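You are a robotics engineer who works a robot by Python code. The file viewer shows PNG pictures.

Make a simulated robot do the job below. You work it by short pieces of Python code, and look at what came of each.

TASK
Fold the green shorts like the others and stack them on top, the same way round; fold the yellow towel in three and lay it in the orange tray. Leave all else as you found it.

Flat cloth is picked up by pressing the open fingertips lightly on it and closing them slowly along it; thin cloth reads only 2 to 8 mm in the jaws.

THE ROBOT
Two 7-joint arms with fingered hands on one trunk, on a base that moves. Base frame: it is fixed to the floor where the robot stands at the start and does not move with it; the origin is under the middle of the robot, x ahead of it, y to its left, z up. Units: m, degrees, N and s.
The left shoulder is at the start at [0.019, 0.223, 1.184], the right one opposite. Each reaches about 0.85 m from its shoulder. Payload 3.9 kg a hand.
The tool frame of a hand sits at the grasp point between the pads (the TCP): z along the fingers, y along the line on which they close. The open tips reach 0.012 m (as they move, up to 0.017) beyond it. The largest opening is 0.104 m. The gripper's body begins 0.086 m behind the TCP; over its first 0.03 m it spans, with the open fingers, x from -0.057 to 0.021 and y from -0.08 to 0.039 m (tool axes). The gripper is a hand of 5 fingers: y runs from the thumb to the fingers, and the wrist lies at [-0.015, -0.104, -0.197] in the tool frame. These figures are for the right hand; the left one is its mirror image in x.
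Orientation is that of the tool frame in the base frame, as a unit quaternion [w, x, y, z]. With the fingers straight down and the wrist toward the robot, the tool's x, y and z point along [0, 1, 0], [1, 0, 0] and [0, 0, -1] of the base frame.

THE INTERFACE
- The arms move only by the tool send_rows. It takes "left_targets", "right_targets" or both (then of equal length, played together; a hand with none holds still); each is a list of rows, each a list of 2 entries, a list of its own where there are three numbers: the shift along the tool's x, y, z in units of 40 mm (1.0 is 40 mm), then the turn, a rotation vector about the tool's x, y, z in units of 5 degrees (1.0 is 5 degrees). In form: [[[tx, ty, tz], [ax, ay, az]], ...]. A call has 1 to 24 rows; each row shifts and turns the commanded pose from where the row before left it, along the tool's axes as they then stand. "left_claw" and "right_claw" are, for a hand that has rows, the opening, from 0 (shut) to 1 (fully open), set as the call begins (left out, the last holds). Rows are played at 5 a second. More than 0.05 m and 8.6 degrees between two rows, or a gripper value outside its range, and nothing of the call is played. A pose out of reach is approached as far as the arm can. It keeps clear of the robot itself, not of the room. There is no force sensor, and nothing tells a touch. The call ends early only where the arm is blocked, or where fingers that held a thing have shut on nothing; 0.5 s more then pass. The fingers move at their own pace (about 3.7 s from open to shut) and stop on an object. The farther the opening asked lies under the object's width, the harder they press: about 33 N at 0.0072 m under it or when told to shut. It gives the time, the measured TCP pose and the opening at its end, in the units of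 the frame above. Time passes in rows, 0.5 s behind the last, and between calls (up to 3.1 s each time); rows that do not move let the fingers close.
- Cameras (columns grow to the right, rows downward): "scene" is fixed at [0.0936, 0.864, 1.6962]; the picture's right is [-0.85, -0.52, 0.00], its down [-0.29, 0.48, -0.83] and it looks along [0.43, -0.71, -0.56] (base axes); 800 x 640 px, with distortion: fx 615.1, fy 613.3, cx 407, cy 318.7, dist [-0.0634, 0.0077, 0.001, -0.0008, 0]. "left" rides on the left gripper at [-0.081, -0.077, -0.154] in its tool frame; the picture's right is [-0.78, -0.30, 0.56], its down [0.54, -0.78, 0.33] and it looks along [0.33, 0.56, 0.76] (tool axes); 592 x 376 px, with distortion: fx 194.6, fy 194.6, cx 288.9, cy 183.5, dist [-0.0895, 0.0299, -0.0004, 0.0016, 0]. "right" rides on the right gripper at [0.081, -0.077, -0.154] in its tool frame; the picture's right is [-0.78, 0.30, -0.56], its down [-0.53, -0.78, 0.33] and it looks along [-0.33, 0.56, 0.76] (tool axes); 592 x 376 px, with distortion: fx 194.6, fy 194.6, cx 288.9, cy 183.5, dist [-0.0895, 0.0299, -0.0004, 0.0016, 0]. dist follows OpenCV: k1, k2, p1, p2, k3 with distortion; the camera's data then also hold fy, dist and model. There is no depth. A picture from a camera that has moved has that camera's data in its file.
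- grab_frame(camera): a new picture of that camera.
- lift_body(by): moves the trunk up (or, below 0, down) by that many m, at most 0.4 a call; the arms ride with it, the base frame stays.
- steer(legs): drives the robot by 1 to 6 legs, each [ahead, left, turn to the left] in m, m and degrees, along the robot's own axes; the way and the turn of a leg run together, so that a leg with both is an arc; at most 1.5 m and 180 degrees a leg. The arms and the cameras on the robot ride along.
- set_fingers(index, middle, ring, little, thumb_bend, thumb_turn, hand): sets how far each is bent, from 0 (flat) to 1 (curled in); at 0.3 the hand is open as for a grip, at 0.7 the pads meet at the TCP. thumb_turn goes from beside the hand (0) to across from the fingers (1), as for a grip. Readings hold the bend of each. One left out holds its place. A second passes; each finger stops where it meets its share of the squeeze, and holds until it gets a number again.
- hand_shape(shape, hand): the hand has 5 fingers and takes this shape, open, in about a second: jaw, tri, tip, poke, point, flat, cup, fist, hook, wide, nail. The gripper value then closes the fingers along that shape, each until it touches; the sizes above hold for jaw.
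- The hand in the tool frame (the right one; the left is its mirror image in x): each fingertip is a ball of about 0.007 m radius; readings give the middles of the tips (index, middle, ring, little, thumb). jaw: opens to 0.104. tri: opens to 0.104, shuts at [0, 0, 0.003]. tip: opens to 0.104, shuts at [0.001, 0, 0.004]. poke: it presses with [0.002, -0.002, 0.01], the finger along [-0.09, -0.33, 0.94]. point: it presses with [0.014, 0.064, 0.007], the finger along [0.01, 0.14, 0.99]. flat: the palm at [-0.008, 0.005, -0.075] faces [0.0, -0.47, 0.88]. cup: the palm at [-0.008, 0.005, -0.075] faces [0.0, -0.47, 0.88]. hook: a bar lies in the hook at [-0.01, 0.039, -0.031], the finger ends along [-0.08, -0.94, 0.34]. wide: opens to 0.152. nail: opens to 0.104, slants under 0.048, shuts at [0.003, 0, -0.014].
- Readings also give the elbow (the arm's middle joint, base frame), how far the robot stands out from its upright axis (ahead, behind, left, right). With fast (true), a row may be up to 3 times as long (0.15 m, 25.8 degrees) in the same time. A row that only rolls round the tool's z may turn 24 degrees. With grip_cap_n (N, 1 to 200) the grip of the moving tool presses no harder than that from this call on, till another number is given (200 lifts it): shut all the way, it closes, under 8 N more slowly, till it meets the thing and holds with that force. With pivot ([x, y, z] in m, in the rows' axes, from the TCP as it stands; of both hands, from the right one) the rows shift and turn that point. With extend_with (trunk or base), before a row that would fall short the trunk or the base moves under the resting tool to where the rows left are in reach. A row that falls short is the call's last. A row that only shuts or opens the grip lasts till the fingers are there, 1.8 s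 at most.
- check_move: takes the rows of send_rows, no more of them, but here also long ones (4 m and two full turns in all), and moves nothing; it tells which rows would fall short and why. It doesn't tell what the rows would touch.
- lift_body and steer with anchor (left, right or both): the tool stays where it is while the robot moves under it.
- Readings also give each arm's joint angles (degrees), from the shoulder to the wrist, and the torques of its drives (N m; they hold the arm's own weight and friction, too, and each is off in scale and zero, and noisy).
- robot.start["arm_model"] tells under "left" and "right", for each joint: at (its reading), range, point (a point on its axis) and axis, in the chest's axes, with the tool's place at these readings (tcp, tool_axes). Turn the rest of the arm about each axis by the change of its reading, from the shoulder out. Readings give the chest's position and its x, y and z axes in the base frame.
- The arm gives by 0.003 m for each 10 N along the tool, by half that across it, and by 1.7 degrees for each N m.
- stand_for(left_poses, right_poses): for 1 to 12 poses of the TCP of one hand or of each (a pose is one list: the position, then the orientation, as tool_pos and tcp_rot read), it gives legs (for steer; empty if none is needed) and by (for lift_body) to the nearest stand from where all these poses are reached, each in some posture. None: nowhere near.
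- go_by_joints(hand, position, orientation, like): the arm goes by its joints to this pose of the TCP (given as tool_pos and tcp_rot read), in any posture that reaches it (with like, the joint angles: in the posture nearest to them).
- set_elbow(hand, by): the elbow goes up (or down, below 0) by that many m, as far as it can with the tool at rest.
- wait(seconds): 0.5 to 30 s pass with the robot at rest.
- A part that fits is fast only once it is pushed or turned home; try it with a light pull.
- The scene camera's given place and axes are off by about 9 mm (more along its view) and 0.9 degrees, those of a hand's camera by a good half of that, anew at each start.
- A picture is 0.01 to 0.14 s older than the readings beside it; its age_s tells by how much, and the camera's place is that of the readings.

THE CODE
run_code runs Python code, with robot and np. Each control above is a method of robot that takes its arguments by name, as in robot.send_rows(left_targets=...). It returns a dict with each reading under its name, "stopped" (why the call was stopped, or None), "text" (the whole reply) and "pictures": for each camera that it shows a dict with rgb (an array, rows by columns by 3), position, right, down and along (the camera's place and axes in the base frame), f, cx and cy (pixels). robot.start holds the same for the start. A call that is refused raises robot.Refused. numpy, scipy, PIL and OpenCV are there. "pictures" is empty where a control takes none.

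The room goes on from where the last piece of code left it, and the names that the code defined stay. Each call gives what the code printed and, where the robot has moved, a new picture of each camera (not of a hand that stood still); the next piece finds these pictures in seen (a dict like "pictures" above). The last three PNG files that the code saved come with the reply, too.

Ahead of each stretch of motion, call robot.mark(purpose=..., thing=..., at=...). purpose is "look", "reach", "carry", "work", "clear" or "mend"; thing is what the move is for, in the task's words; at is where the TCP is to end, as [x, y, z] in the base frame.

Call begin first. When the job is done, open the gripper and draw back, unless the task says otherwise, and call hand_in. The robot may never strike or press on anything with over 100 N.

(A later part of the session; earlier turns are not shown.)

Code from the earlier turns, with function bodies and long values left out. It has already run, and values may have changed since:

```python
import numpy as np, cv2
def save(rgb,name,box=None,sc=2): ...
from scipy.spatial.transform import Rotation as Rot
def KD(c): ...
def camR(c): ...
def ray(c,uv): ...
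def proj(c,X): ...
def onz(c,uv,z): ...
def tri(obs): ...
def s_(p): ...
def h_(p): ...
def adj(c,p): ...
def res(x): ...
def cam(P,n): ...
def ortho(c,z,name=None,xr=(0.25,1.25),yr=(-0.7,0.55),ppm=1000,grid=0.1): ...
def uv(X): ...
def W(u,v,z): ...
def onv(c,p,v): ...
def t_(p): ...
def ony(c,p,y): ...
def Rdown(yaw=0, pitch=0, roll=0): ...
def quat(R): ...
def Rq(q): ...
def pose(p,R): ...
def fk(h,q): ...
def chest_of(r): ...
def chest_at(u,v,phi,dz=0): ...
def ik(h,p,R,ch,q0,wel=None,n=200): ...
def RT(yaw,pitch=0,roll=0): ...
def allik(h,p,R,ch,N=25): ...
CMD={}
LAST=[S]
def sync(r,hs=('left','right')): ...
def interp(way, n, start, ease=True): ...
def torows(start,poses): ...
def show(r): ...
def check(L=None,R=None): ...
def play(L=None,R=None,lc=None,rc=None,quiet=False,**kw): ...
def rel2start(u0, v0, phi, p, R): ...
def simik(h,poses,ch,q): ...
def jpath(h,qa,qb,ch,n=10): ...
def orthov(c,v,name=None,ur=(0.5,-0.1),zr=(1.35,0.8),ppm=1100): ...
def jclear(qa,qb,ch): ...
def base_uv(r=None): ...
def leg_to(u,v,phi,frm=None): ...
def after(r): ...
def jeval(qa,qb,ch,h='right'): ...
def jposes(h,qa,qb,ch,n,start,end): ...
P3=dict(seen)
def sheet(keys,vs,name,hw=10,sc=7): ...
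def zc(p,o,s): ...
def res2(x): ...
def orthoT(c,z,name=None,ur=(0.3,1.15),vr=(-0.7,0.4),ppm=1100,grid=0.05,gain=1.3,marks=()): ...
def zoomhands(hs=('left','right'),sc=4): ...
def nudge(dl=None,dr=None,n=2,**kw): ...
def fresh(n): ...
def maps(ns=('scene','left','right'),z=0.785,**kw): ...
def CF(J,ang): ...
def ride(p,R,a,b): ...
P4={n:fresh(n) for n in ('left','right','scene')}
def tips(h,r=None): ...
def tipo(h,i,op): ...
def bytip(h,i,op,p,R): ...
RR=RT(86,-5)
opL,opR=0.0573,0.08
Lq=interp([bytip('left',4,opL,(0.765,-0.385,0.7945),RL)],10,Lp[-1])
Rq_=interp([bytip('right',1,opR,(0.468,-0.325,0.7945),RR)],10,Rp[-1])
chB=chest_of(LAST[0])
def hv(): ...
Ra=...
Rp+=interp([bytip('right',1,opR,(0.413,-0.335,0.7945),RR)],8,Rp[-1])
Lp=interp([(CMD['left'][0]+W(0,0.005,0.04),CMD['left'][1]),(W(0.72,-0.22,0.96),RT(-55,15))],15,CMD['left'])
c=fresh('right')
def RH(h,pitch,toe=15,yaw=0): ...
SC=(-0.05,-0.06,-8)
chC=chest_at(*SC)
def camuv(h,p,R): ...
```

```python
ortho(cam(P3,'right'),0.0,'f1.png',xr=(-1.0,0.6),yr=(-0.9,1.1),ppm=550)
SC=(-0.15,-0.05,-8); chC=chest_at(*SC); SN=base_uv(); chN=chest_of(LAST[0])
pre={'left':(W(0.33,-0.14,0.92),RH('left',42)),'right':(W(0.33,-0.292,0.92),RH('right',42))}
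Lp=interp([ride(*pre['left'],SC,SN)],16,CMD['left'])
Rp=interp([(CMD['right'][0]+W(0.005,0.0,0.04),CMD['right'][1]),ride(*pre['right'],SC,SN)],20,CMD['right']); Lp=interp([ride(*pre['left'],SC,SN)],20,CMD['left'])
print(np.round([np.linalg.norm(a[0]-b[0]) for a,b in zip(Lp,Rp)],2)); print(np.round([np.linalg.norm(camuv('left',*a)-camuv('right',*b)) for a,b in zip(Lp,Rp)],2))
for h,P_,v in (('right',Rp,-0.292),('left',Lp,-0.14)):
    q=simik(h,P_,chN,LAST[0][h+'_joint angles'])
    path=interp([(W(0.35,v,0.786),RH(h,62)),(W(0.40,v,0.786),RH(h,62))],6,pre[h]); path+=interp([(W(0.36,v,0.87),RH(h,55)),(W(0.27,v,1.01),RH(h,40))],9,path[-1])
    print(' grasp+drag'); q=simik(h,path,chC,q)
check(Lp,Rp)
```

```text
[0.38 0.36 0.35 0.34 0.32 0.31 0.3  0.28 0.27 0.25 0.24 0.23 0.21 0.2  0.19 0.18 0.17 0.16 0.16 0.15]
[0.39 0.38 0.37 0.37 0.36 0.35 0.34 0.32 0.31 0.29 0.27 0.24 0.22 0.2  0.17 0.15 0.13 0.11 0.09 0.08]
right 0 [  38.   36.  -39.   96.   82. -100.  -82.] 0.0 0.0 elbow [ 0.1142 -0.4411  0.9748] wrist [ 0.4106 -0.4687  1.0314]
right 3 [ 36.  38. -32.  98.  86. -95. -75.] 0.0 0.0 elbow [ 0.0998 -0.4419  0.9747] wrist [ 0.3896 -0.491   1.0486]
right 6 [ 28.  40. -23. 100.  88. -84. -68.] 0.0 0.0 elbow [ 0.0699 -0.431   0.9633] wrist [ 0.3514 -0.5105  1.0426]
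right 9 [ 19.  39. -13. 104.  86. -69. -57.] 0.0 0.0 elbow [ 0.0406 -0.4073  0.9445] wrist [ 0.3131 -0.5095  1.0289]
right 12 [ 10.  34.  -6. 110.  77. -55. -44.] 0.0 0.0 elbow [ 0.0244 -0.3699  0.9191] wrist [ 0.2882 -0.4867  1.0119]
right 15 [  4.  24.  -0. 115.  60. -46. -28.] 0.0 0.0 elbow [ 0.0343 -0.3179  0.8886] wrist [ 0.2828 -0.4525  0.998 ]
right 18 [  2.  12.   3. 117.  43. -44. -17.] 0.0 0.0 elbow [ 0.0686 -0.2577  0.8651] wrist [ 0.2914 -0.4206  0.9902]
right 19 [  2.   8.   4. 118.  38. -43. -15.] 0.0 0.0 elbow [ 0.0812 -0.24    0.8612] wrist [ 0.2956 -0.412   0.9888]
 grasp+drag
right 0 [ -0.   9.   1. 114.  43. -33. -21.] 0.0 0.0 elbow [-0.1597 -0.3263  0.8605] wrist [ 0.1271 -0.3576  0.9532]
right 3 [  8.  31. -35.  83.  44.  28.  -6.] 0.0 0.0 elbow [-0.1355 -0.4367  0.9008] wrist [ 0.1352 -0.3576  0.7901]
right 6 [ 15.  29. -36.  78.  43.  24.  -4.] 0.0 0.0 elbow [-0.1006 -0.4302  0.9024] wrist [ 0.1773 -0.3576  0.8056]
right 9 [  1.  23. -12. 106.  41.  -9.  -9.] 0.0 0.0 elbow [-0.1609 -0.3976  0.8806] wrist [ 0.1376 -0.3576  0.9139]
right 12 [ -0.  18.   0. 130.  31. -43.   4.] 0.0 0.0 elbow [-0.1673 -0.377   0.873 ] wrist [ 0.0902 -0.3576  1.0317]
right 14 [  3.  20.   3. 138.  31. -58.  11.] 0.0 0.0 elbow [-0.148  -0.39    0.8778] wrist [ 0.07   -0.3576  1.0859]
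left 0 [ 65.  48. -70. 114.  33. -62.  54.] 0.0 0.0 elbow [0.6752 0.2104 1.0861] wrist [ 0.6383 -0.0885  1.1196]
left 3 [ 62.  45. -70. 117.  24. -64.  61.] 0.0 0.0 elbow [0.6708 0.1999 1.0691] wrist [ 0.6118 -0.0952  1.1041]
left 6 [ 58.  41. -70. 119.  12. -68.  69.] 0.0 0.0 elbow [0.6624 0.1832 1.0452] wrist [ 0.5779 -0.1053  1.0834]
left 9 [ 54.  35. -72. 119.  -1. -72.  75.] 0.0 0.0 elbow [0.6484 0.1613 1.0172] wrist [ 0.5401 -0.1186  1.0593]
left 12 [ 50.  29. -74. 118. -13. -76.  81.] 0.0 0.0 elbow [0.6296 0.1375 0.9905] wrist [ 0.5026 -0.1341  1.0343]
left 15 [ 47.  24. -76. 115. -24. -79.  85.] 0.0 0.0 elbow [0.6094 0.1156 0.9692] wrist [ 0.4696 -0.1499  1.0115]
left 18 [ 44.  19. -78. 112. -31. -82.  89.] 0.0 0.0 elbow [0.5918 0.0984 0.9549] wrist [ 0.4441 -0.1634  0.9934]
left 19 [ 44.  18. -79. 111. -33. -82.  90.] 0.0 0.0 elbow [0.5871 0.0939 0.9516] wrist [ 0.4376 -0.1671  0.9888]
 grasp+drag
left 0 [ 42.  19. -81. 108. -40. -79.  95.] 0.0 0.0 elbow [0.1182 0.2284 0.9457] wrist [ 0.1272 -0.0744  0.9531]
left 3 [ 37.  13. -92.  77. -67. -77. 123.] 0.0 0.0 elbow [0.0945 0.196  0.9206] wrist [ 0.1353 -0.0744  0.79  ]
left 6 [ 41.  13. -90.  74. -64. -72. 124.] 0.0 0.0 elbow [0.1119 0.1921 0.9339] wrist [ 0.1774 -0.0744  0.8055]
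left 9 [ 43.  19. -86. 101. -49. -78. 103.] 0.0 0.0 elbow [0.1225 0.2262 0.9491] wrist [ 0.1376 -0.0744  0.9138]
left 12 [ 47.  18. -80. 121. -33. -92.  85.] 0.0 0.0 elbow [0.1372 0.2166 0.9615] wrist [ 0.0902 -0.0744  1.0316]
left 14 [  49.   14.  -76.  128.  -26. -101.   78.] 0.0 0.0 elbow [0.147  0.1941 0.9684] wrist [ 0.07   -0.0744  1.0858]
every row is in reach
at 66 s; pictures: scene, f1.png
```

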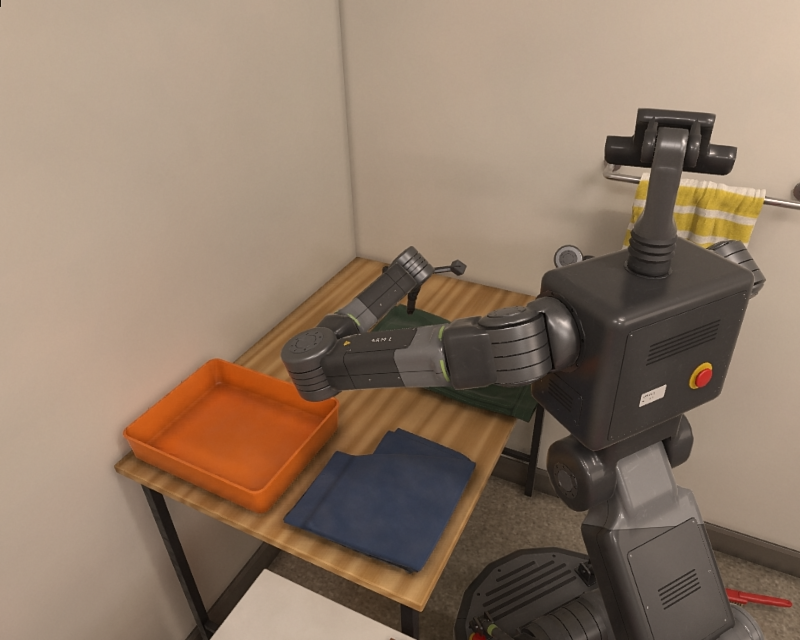

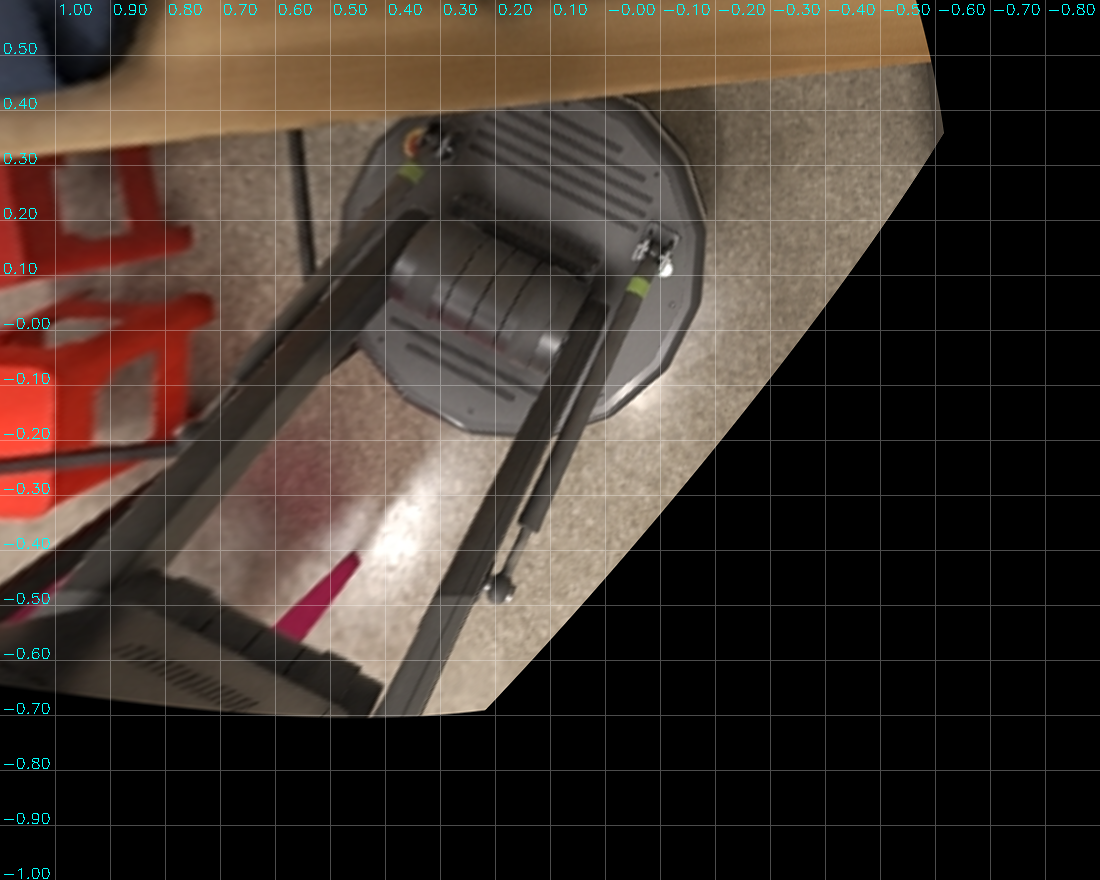

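```python
ortho(fresh('right'),0.0,'f1.png',xr=(-1.0,0.6),yr=(-0.9,1.1),ppm=550)
def WO(h): return np.array([-0.015 if h=='right' else 0.015,-0.104,-0.197])
def interpW(h,way,n,start,ease=True):
    w=lambda a:(a[0]+a[1]@WO(h),a[1])
    return [(p-R@WO(h),R) for p,R in interp([w(a) for a in way],n,w(start),ease)]
Rp=interpW('right',[(CMD['right'][0]+W(0.005,0.015,0.04),CMD['right'][1]),ride(*pre['right'],SC,SN)],20,CMD['right'])
print(np.array([uv(p) for p,_ in Rp])[::3])
print(np.round([np.linalg.norm(a[0]-b[0]) for a,b in zip(Lp,Rp)],2)); print(np.round([np.linalg.norm(camuv('left',*a)-camuv('right',*b)) for a,b in zip(Lp,Rp)],2))
simik('right',Rp,chN,LAST[0]['right_joint angles']); check(Lp,Rp)
```

```text
[[ 0.4015 -0.3728  0.8244]
 [ 0.4243 -0.348   0.8438]
 [ 0.4596 -0.334   0.8528]
 [ 0.4948 -0.3413  0.87  ]
 [ 0.5166 -0.3705  0.8905]
 [ 0.5193 -0.4105  0.9076]
 [ 0.5085 -0.4471  0.918 ]]
[0.37 0.35 0.33 0.32 0.29 0.27 0.25 0.23 0.2  0.18 0.17 0.15 0.14 0.13 0.13 0.13 0.14 0.14 0.15 0.15]
[0.38 0.36 0.35 0.33 0.32 0.3  0.28 0.25 0.23 0.21 0.19 0.17 0.15 0.13 0.12 0.1  0.09 0.08 0.08 0.08]
right 0 [  37.   36.  -39.   98.   82. -100.  -80.] 0.0 0.0 elbow [ 0.1137 -0.4389  0.9723] wrist [ 0.4104 -0.4605  1.03  ]
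right 3 [ 34.  35. -34. 102.  82. -94. -70.] 0.0 0.0 elbow [ 0.1086 -0.43    0.9619] wrist [ 0.4003 -0.4494  1.0418]
right 6 [ 27.  33. -28. 106.  79. -81. -60.] 0.0 0.0 elbow [ 0.0929 -0.4093  0.941 ] wrist [ 0.3802 -0.4424  1.0317]
right 9 [ 20.  30. -21. 109.  72. -67. -48.] 0.0 0.0 elbow [ 0.0773 -0.3808  0.9185] wrist [ 0.3576 -0.4344  1.0203]
right 12 [ 12.  25. -13. 113.  62. -55. -35.] 0.0 0.0 elbow [ 0.0666 -0.3429  0.8959] wrist [ 0.3351 -0.4263  1.0089]
right 15 [  7.  18.  -5. 116.  50. -48. -24.] 0.0 0.0 elbow [ 0.0669 -0.2964  0.8758] wrist [ 0.3152 -0.4191  0.9988]
right 18 [  3.  10.   2. 117.  41. -44. -17.] 0.0 0.0 elbow [ 0.0771 -0.252   0.8634] wrist [ 0.2996 -0.4135  0.9909]
right 19 [  2.   8.   4. 118.  38. -43. -15.] 0.0 0.0 elbow [ 0.0812 -0.24    0.8612] wrist [ 0.2956 -0.412   0.9888]
every row is in reach
at 66 s; pictures: scene, f1.png
```

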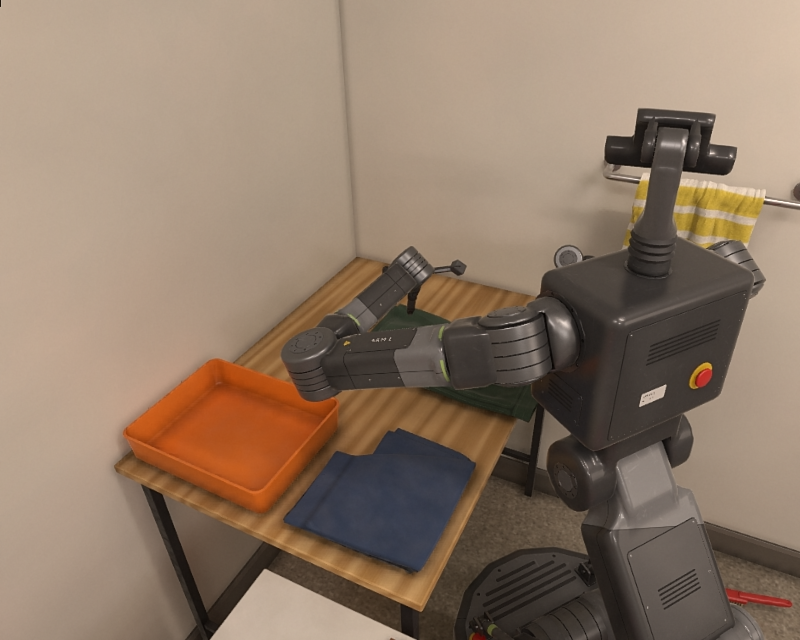

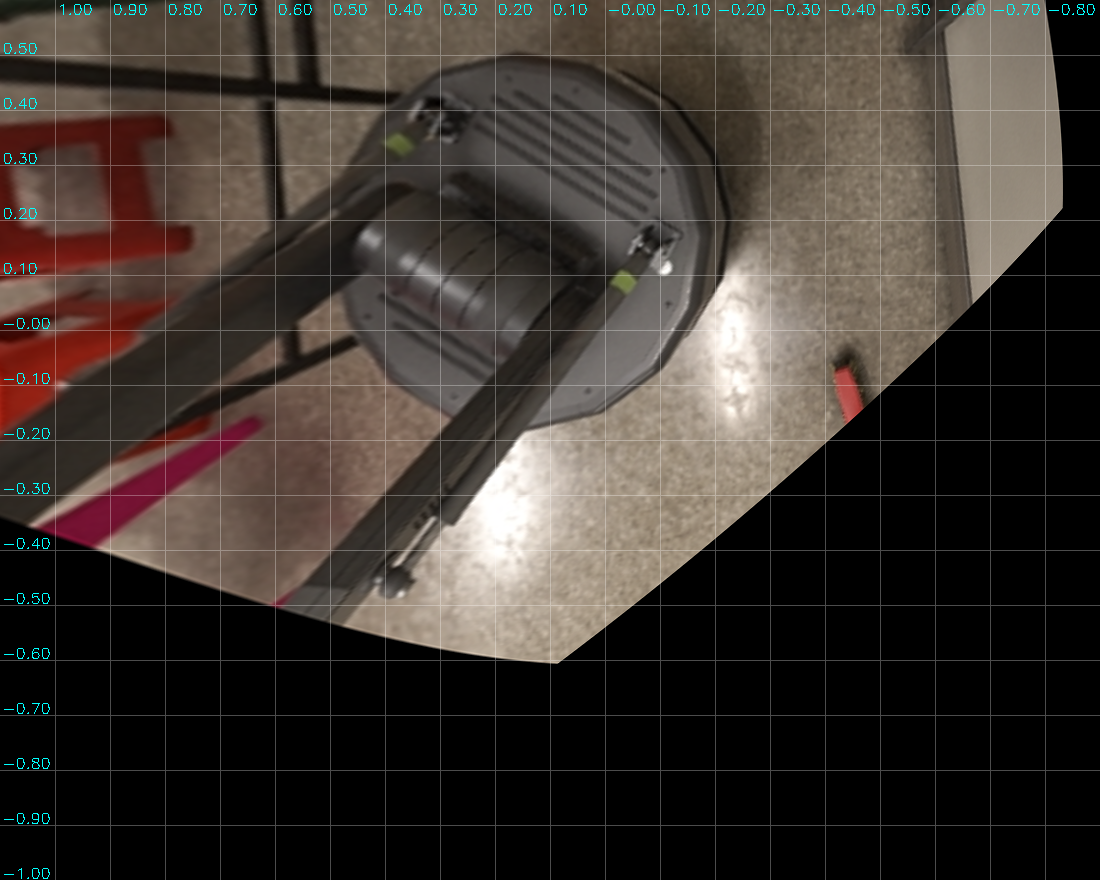

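```python
robot.mark(purpose='reach',thing='green shorts',at=list(W(0.40,-0.292,0.786)))
r=play(Lp,Rp,lc=0.5,rc=0.5)
if not r['stopped']:
    P5={n:fresh(n) for n in ('left','right')}
    r=after(robot.steer(legs=[leg_to(*SC)]))
maps(z=0.787,ur=(0.3,0.95),vr=(-0.5,0.1),ppm=1600,gain=1.7)
```

```text
t 71.1 base [0.2093, 0.0163, -31.8] chest [0.1932, 0.0293, 1.1861]
left uvz [0.5801, -0.3263, 0.9197] err mm [0.2, -1.0, -0.3] [0.1, -0.3, -0.0] open 0.0515 elbow [0.5888 0.093  0.955 ] 
   q [44.6, 18.5, -79.5, 111.3, -33.0, -82.4, 90.7] tq [11.15, -0.56, 5.27, 4.53, -0.95, 0.27, -0.18]
right uvz [0.5041, -0.4577, 0.9199] err mm [0.5, -0.8, -0.1] [0.0, 0.0, -0.1] open 0.051 elbow [ 0.0624 -0.2644  0.866 ] 
   q [2.3, 13.0, 0.1, 117.9, 35.3, -39.6, -7.2] tq [8.74, 1.56, 2.05, 6.26, 0.18, 1.11, 0.0]
t 73.8 base [-0.1379, -0.0658, -1.6] chest [-0.1622, -0.0639, 1.1862]
left uvz [0.3324, -0.1423, 0.9199] err mm [0.0, 0.0, 0.0] [0.0, 0.0, 0.0] open 0.0515 elbow [0.1305 0.225  0.955 ] 
   q [44.6, 18.5, -79.5, 111.3, -33.0, -82.4, 90.7] tq [11.27, -1.37, 5.15, 5.07, -0.94, 0.15, -0.2]
right uvz [0.3322, -0.2944, 0.9196] err mm [0.0, 0.0, 0.0] [0.0, 0.0, 0.0] open 0.051 elbow [-0.1471 -0.348   0.867 ] 
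   q [2.2, 13.1, 0.1, 117.9, 35.4, -39.4, -7.3] tq [7.91, 2.83, 1.97, 6.55, 0.34, 1.2, 0.03]
base uv [-0.144 -0.05  -7.9  ] out [0.55, 0.37, 0.37, 0.36]
at 74 s; pictures: scene, right, left, m_scene.png, m_left.png, m_right.png
```

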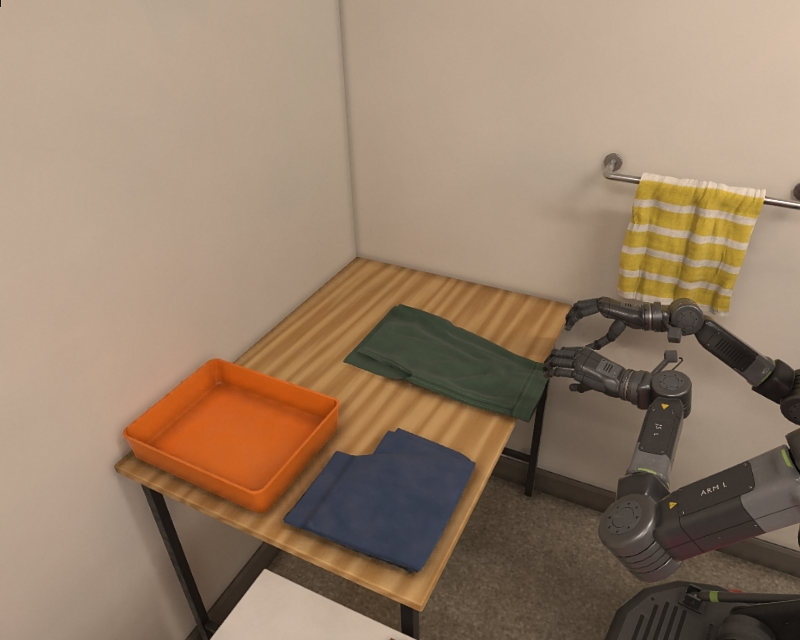

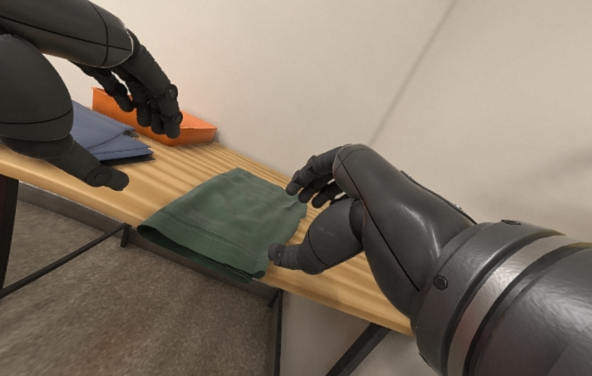

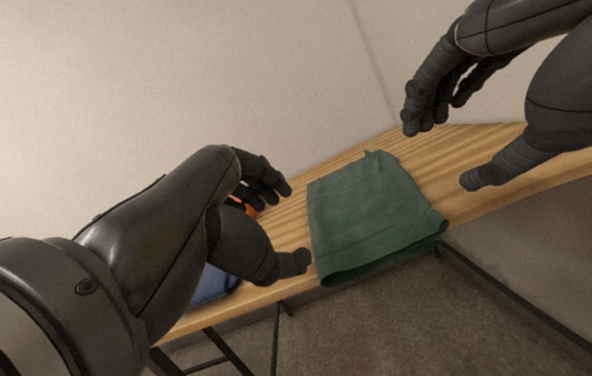

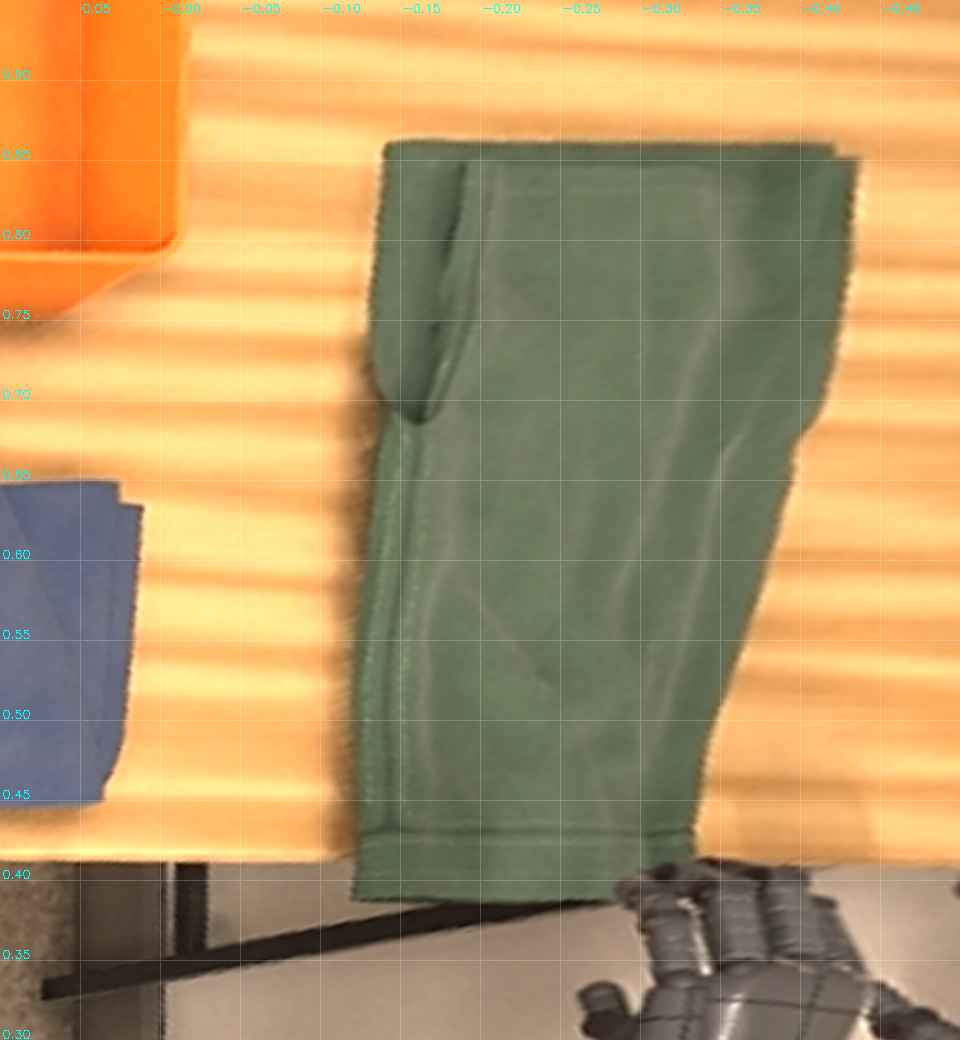

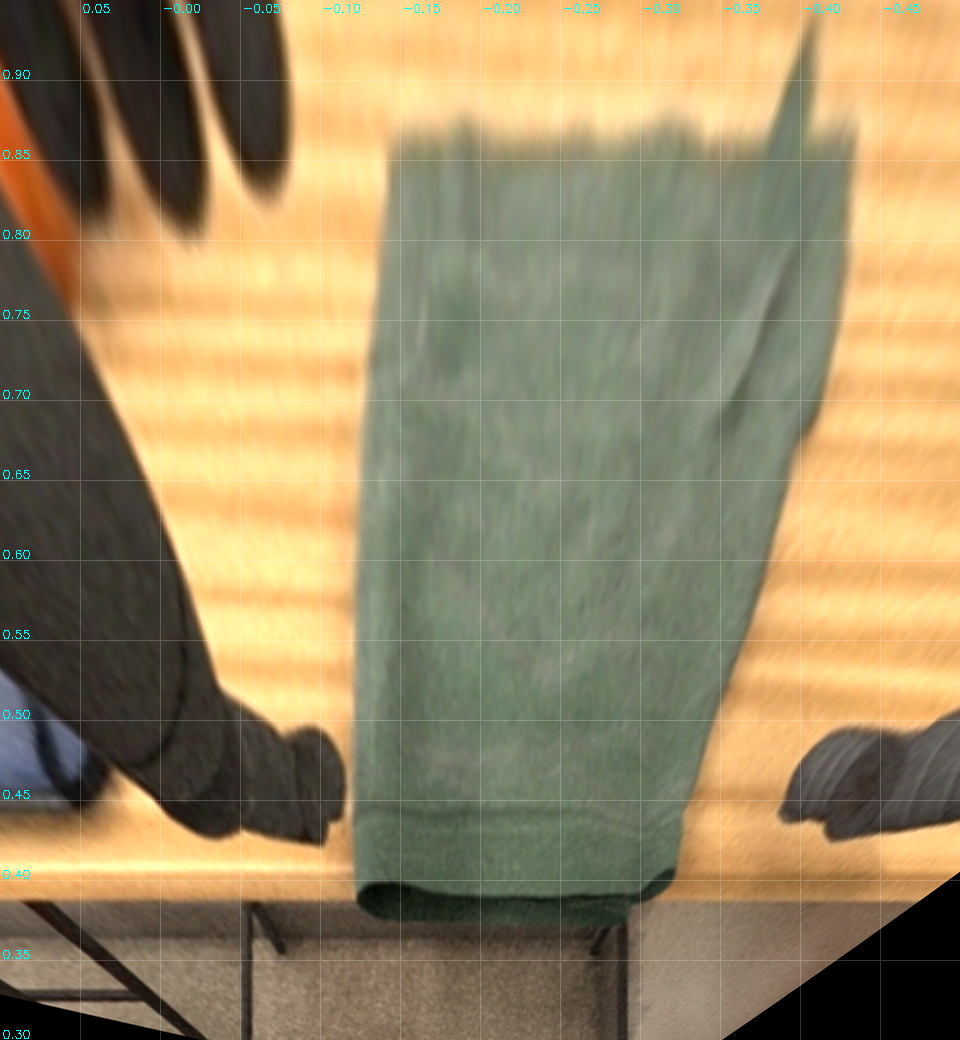

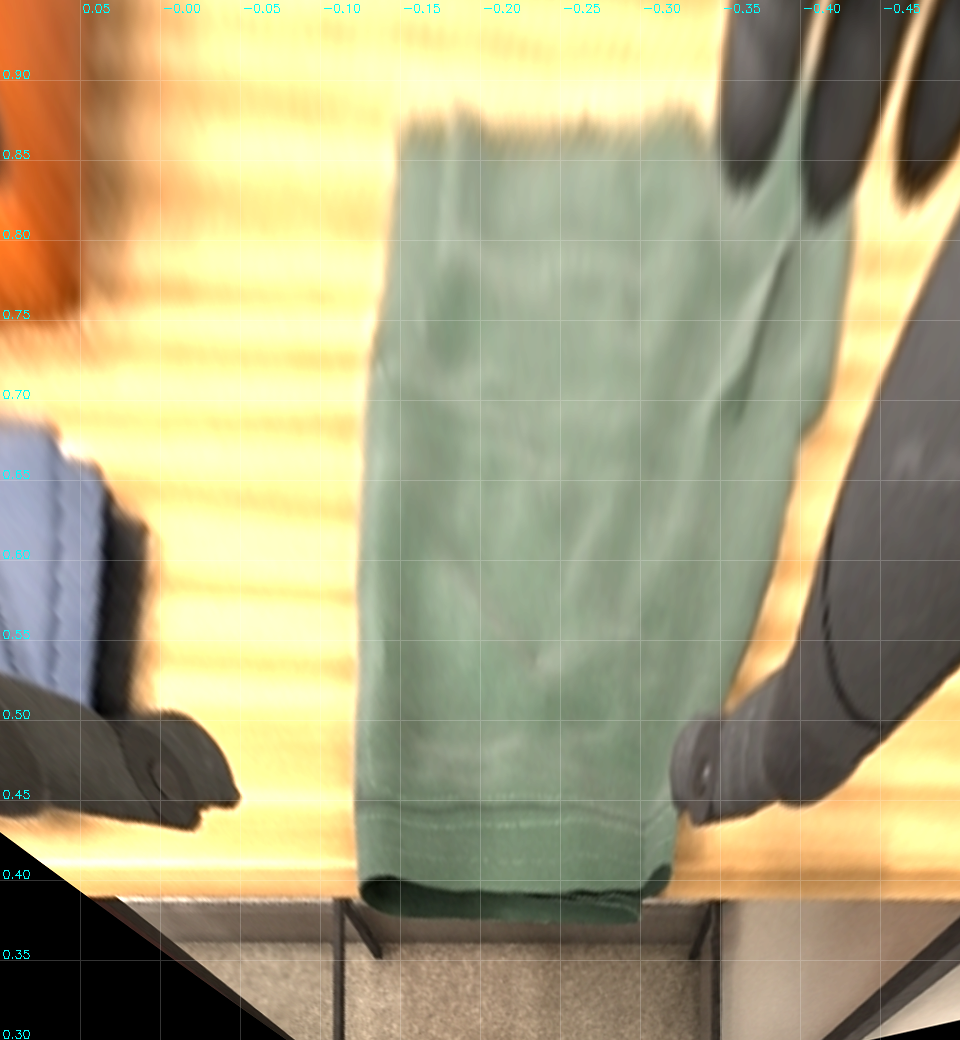

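```python
vL,vR=-0.145,-0.285
def both(way,n,ease=True,hs=None):
    # way: list of (u,z,pitch[,dv])
    out=[]
    for h,v in (('left',vL),('right',vR)):
        out.append(interp([(W(w[0],v+(w[3] if len(w)>3 else 0),w[1]),RH(h,w[2],TOE)) for w in way],n,CMD[h],ease))
    return out
TOE=17
Lp,Rp=both([(0.345,0.81,58),(0.36,0.787,62),(0.399,0.785,62)],11)
ch=chest_of(LAST[0]); simik('right',Rp,ch,LAST[0]['right_joint angles']); simik('left',Lp[-1:],ch,LAST[0]['left_joint angles'])
if check(Lp,Rp): r=play(Lp,Rp,lc=0.6,rc=0.6)
print(tips('left'),tips('right'))
def hv2(g=1.6):
    c=fresh('left');save(np.clip(c['rgb']*g,0,255),'l0.png',(200,110,520,330),4)
    c=fresh('right');save(np.clip(c['rgb']*g,0,255),'r0.png',(70,110,390,330),4)
hv2()
```

```text
right 0 [  1.  14.  -1. 116.  38. -34. -10.] 0.0 0.0 elbow [-0.1556 -0.3517  0.8679] wrist [ 0.129  -0.3592  0.9715]
right 3 [ -1.  24. -12. 105.  49.  -8. -16.] 0.0 0.0 elbow [-0.1706 -0.3986  0.884 ] wrist [ 0.1294 -0.3583  0.8979]
right 6 [  7.  32. -34.  86.  44.  23.  -4.] 0.0 0.0 elbow [-0.138  -0.4397  0.9057] wrist [ 0.1371 -0.3571  0.8093]
right 9 [ 17.  29. -40.  72.  40.  32.   2.] 0.0 0.0 elbow [-0.0906 -0.4266  0.9057] wrist [ 0.1761 -0.3571  0.7799]
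right 10 [ 19.  28. -41.  69.  40.  32.   3.] 0.0 0.0 elbow [-0.0795 -0.4235  0.907 ] wrist [ 0.1872 -0.3571  0.7793]
left 0 [ 44.   9. -97.  65. -64. -74. 133.] 0.0 0.0 elbow [0.1208 0.1746 0.9408] wrist [ 0.1873 -0.0729  0.7792]
every row is in reach
t 77.2 base [-0.138, -0.0658, -1.6] chest [-0.1612, -0.064, 1.1865]
left uvz [0.3993, -0.1446, 0.7847] err mm [0.3, 0.4, -0.3] [0.1, 0.1, 0.0] open 0.061 elbow [0.1053 0.1795 0.928 ] 
   q [39.5, 9.9, -89.8, 65.5, -69.6, -69.7, 131.1] tq [11.83, -2.31, 4.25, 4.33, -0.67, -0.7, -0.21]
right uvz [0.3993, -0.284, 0.7844] err mm [0.2, 1.0, -0.6] [0.0, 0.3, -0.2] open 0.063 elbow [-0.0758 -0.4313  0.912 ] 
   q [19.9, 29.1, -44.9, 70.0, 45.5, 32.6, -0.5] tq [11.66, 3.26, 4.28, 5.38, -0.01, 1.19, -0.09]
[[ 0.4194 -0.1512  0.8173]
 [ 0.4245 -0.1356  0.8145]
 [ 0.4248 -0.1183  0.8154]
 [ 0.419  -0.1012  0.8199]
 [ 0.3838 -0.1451  0.7489]] [[ 0.4194 -0.2766  0.8169]
 [ 0.4239 -0.2939  0.8136]
 [ 0.4249 -0.3104  0.8145]
 [ 0.42   -0.3286  0.8198]
 [ 0.3841 -0.2828  0.7484]]
at 77 s; pictures: scene, right, left, l0.png, r0.png
```

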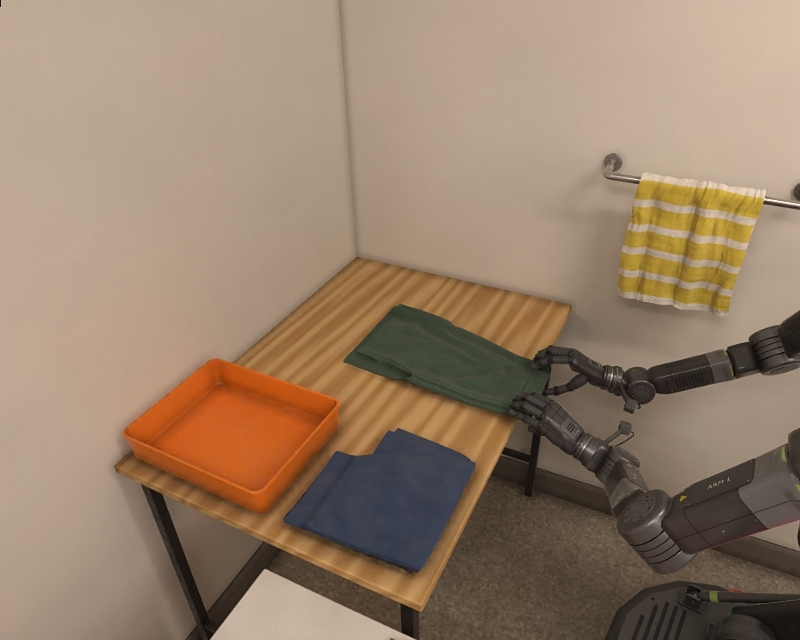

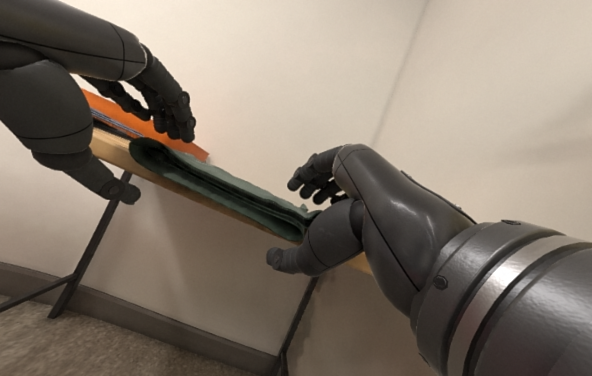

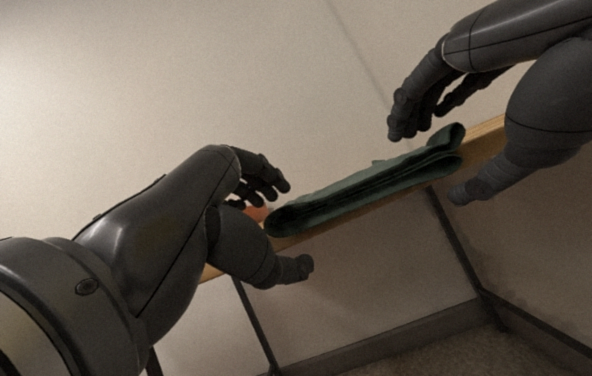

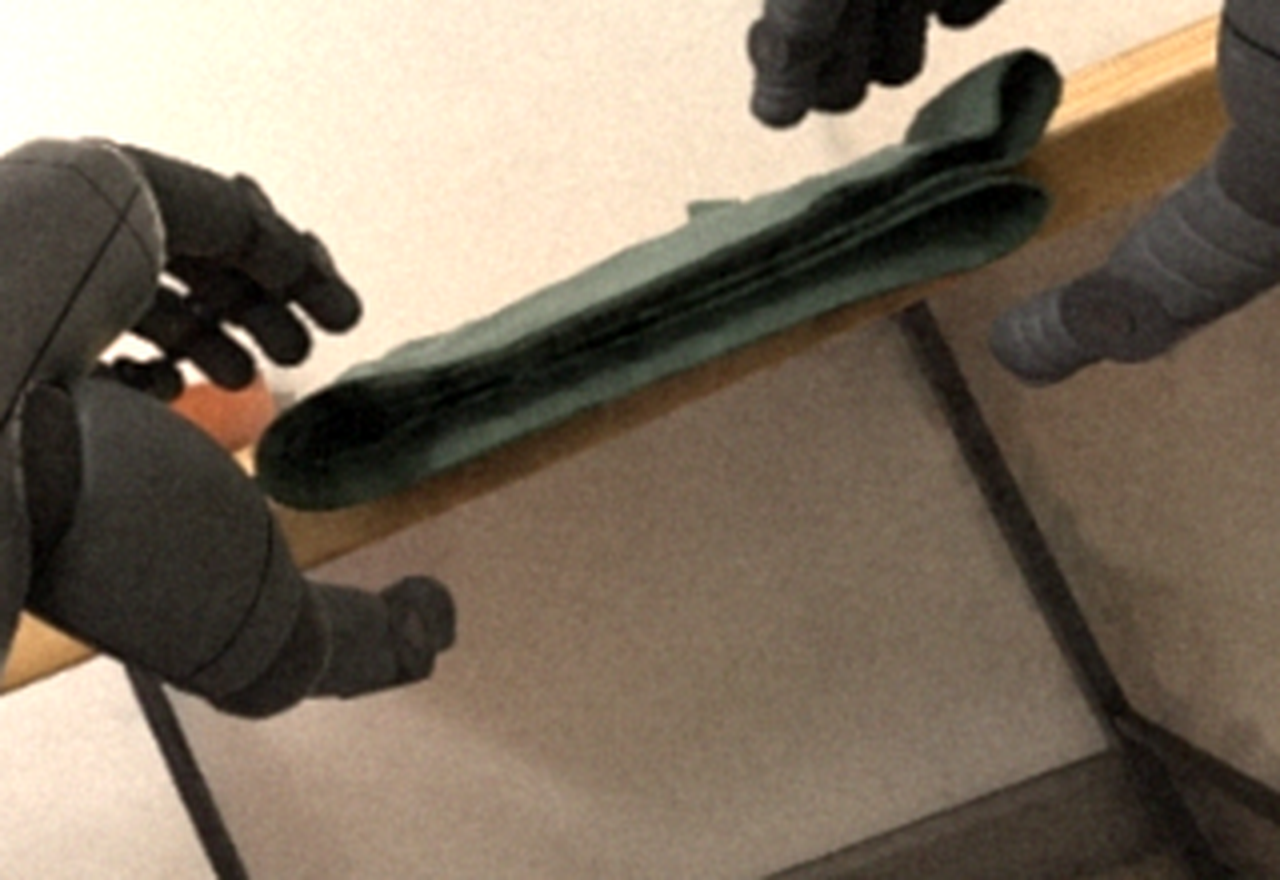

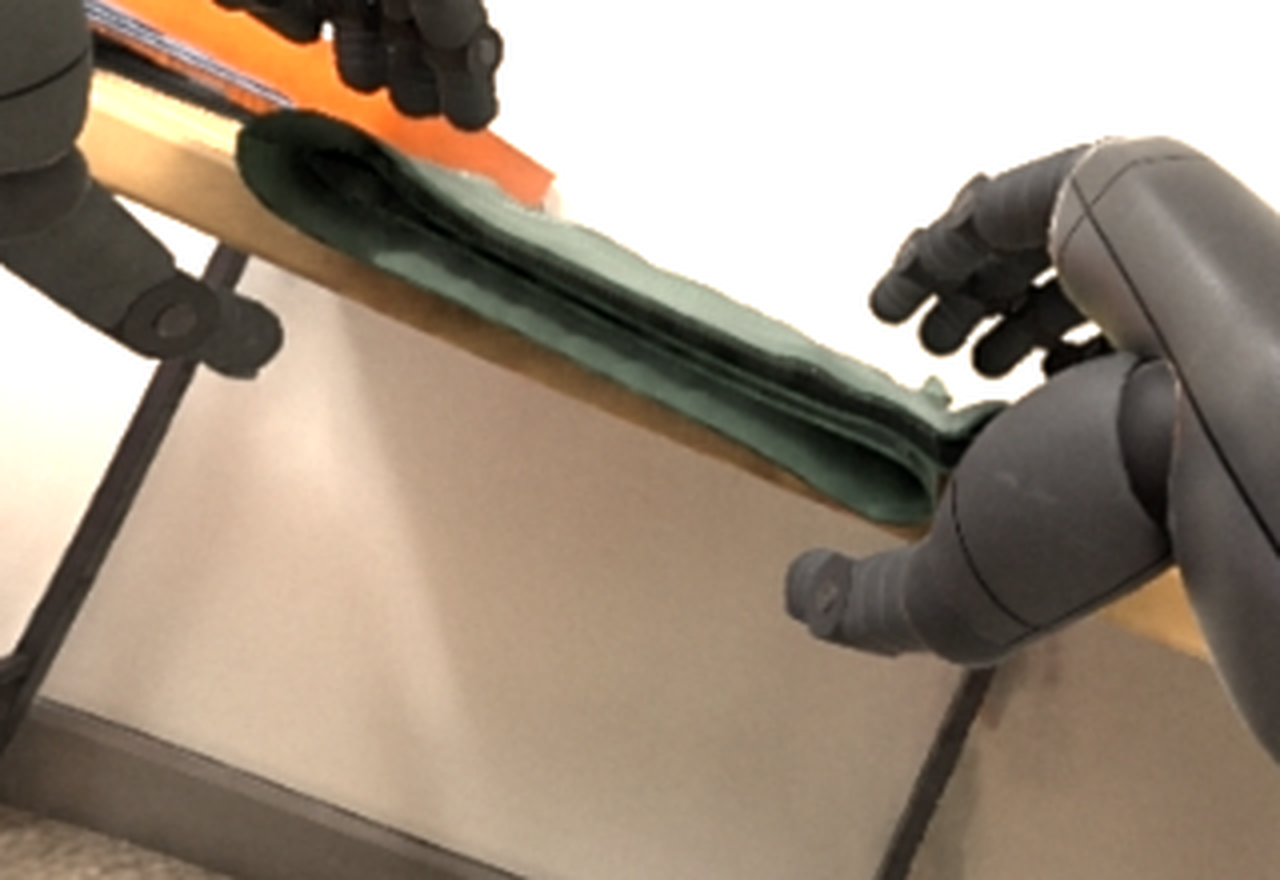

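```python
Lp,Rp=both([(0.401,0.786,62)],2,False); Lp+=[Lp[-1]]*10; Rp+=[Rp[-1]]*10
r=play(Lp,Rp,lc=0,rc=0); print(tips('left'),tips('right')); hv2()
```

```text
t 80.0 base [-0.138, -0.0658, -1.6] chest [-0.1627, -0.0635, 1.1866]
left uvz [0.4004, -0.1451, 0.7887] err mm [-0.6, -0.2, 2.7] [0.0, -0.3, 0.1] open 0.0 elbow [0.1063 0.1794 0.929 ] 
   q [39.8, 9.9, -89.7, 65.5, -69.7, -69.6, 131.0] tq [9.45, -1.34, 3.14, 2.85, 0.28, -0.06, -0.26]
right uvz [0.4016, -0.2837, 0.7915] err mm [0.4, 1.4, 5.5] [0.2, -0.5, -0.0] open 0.0 elbow [-0.0737 -0.4305  0.912 ] 
   q [20.4, 29.0, -44.8, 70.0, 45.3, 33.0, -0.4] tq [7.36, 4.41, 1.98, 2.29, 0.06, -0.68, 0.03]
[[ 0.4054 -0.1531  0.7924]
 [ 0.4116 -0.1364  0.7931]
 [ 0.4089 -0.1185  0.7864]
 [ 0.4209 -0.1007  0.8262]
 [ 0.3976 -0.1465  0.775 ]] [[ 0.4067 -0.2765  0.795 ]
 [ 0.4123 -0.2933  0.7943]
 [ 0.4101 -0.3095  0.7878]
 [ 0.404  -0.3283  0.7924]
 [ 0.3994 -0.2827  0.7814]]
at 80 s; pictures: scene, right, left, l0.png, r0.png
```

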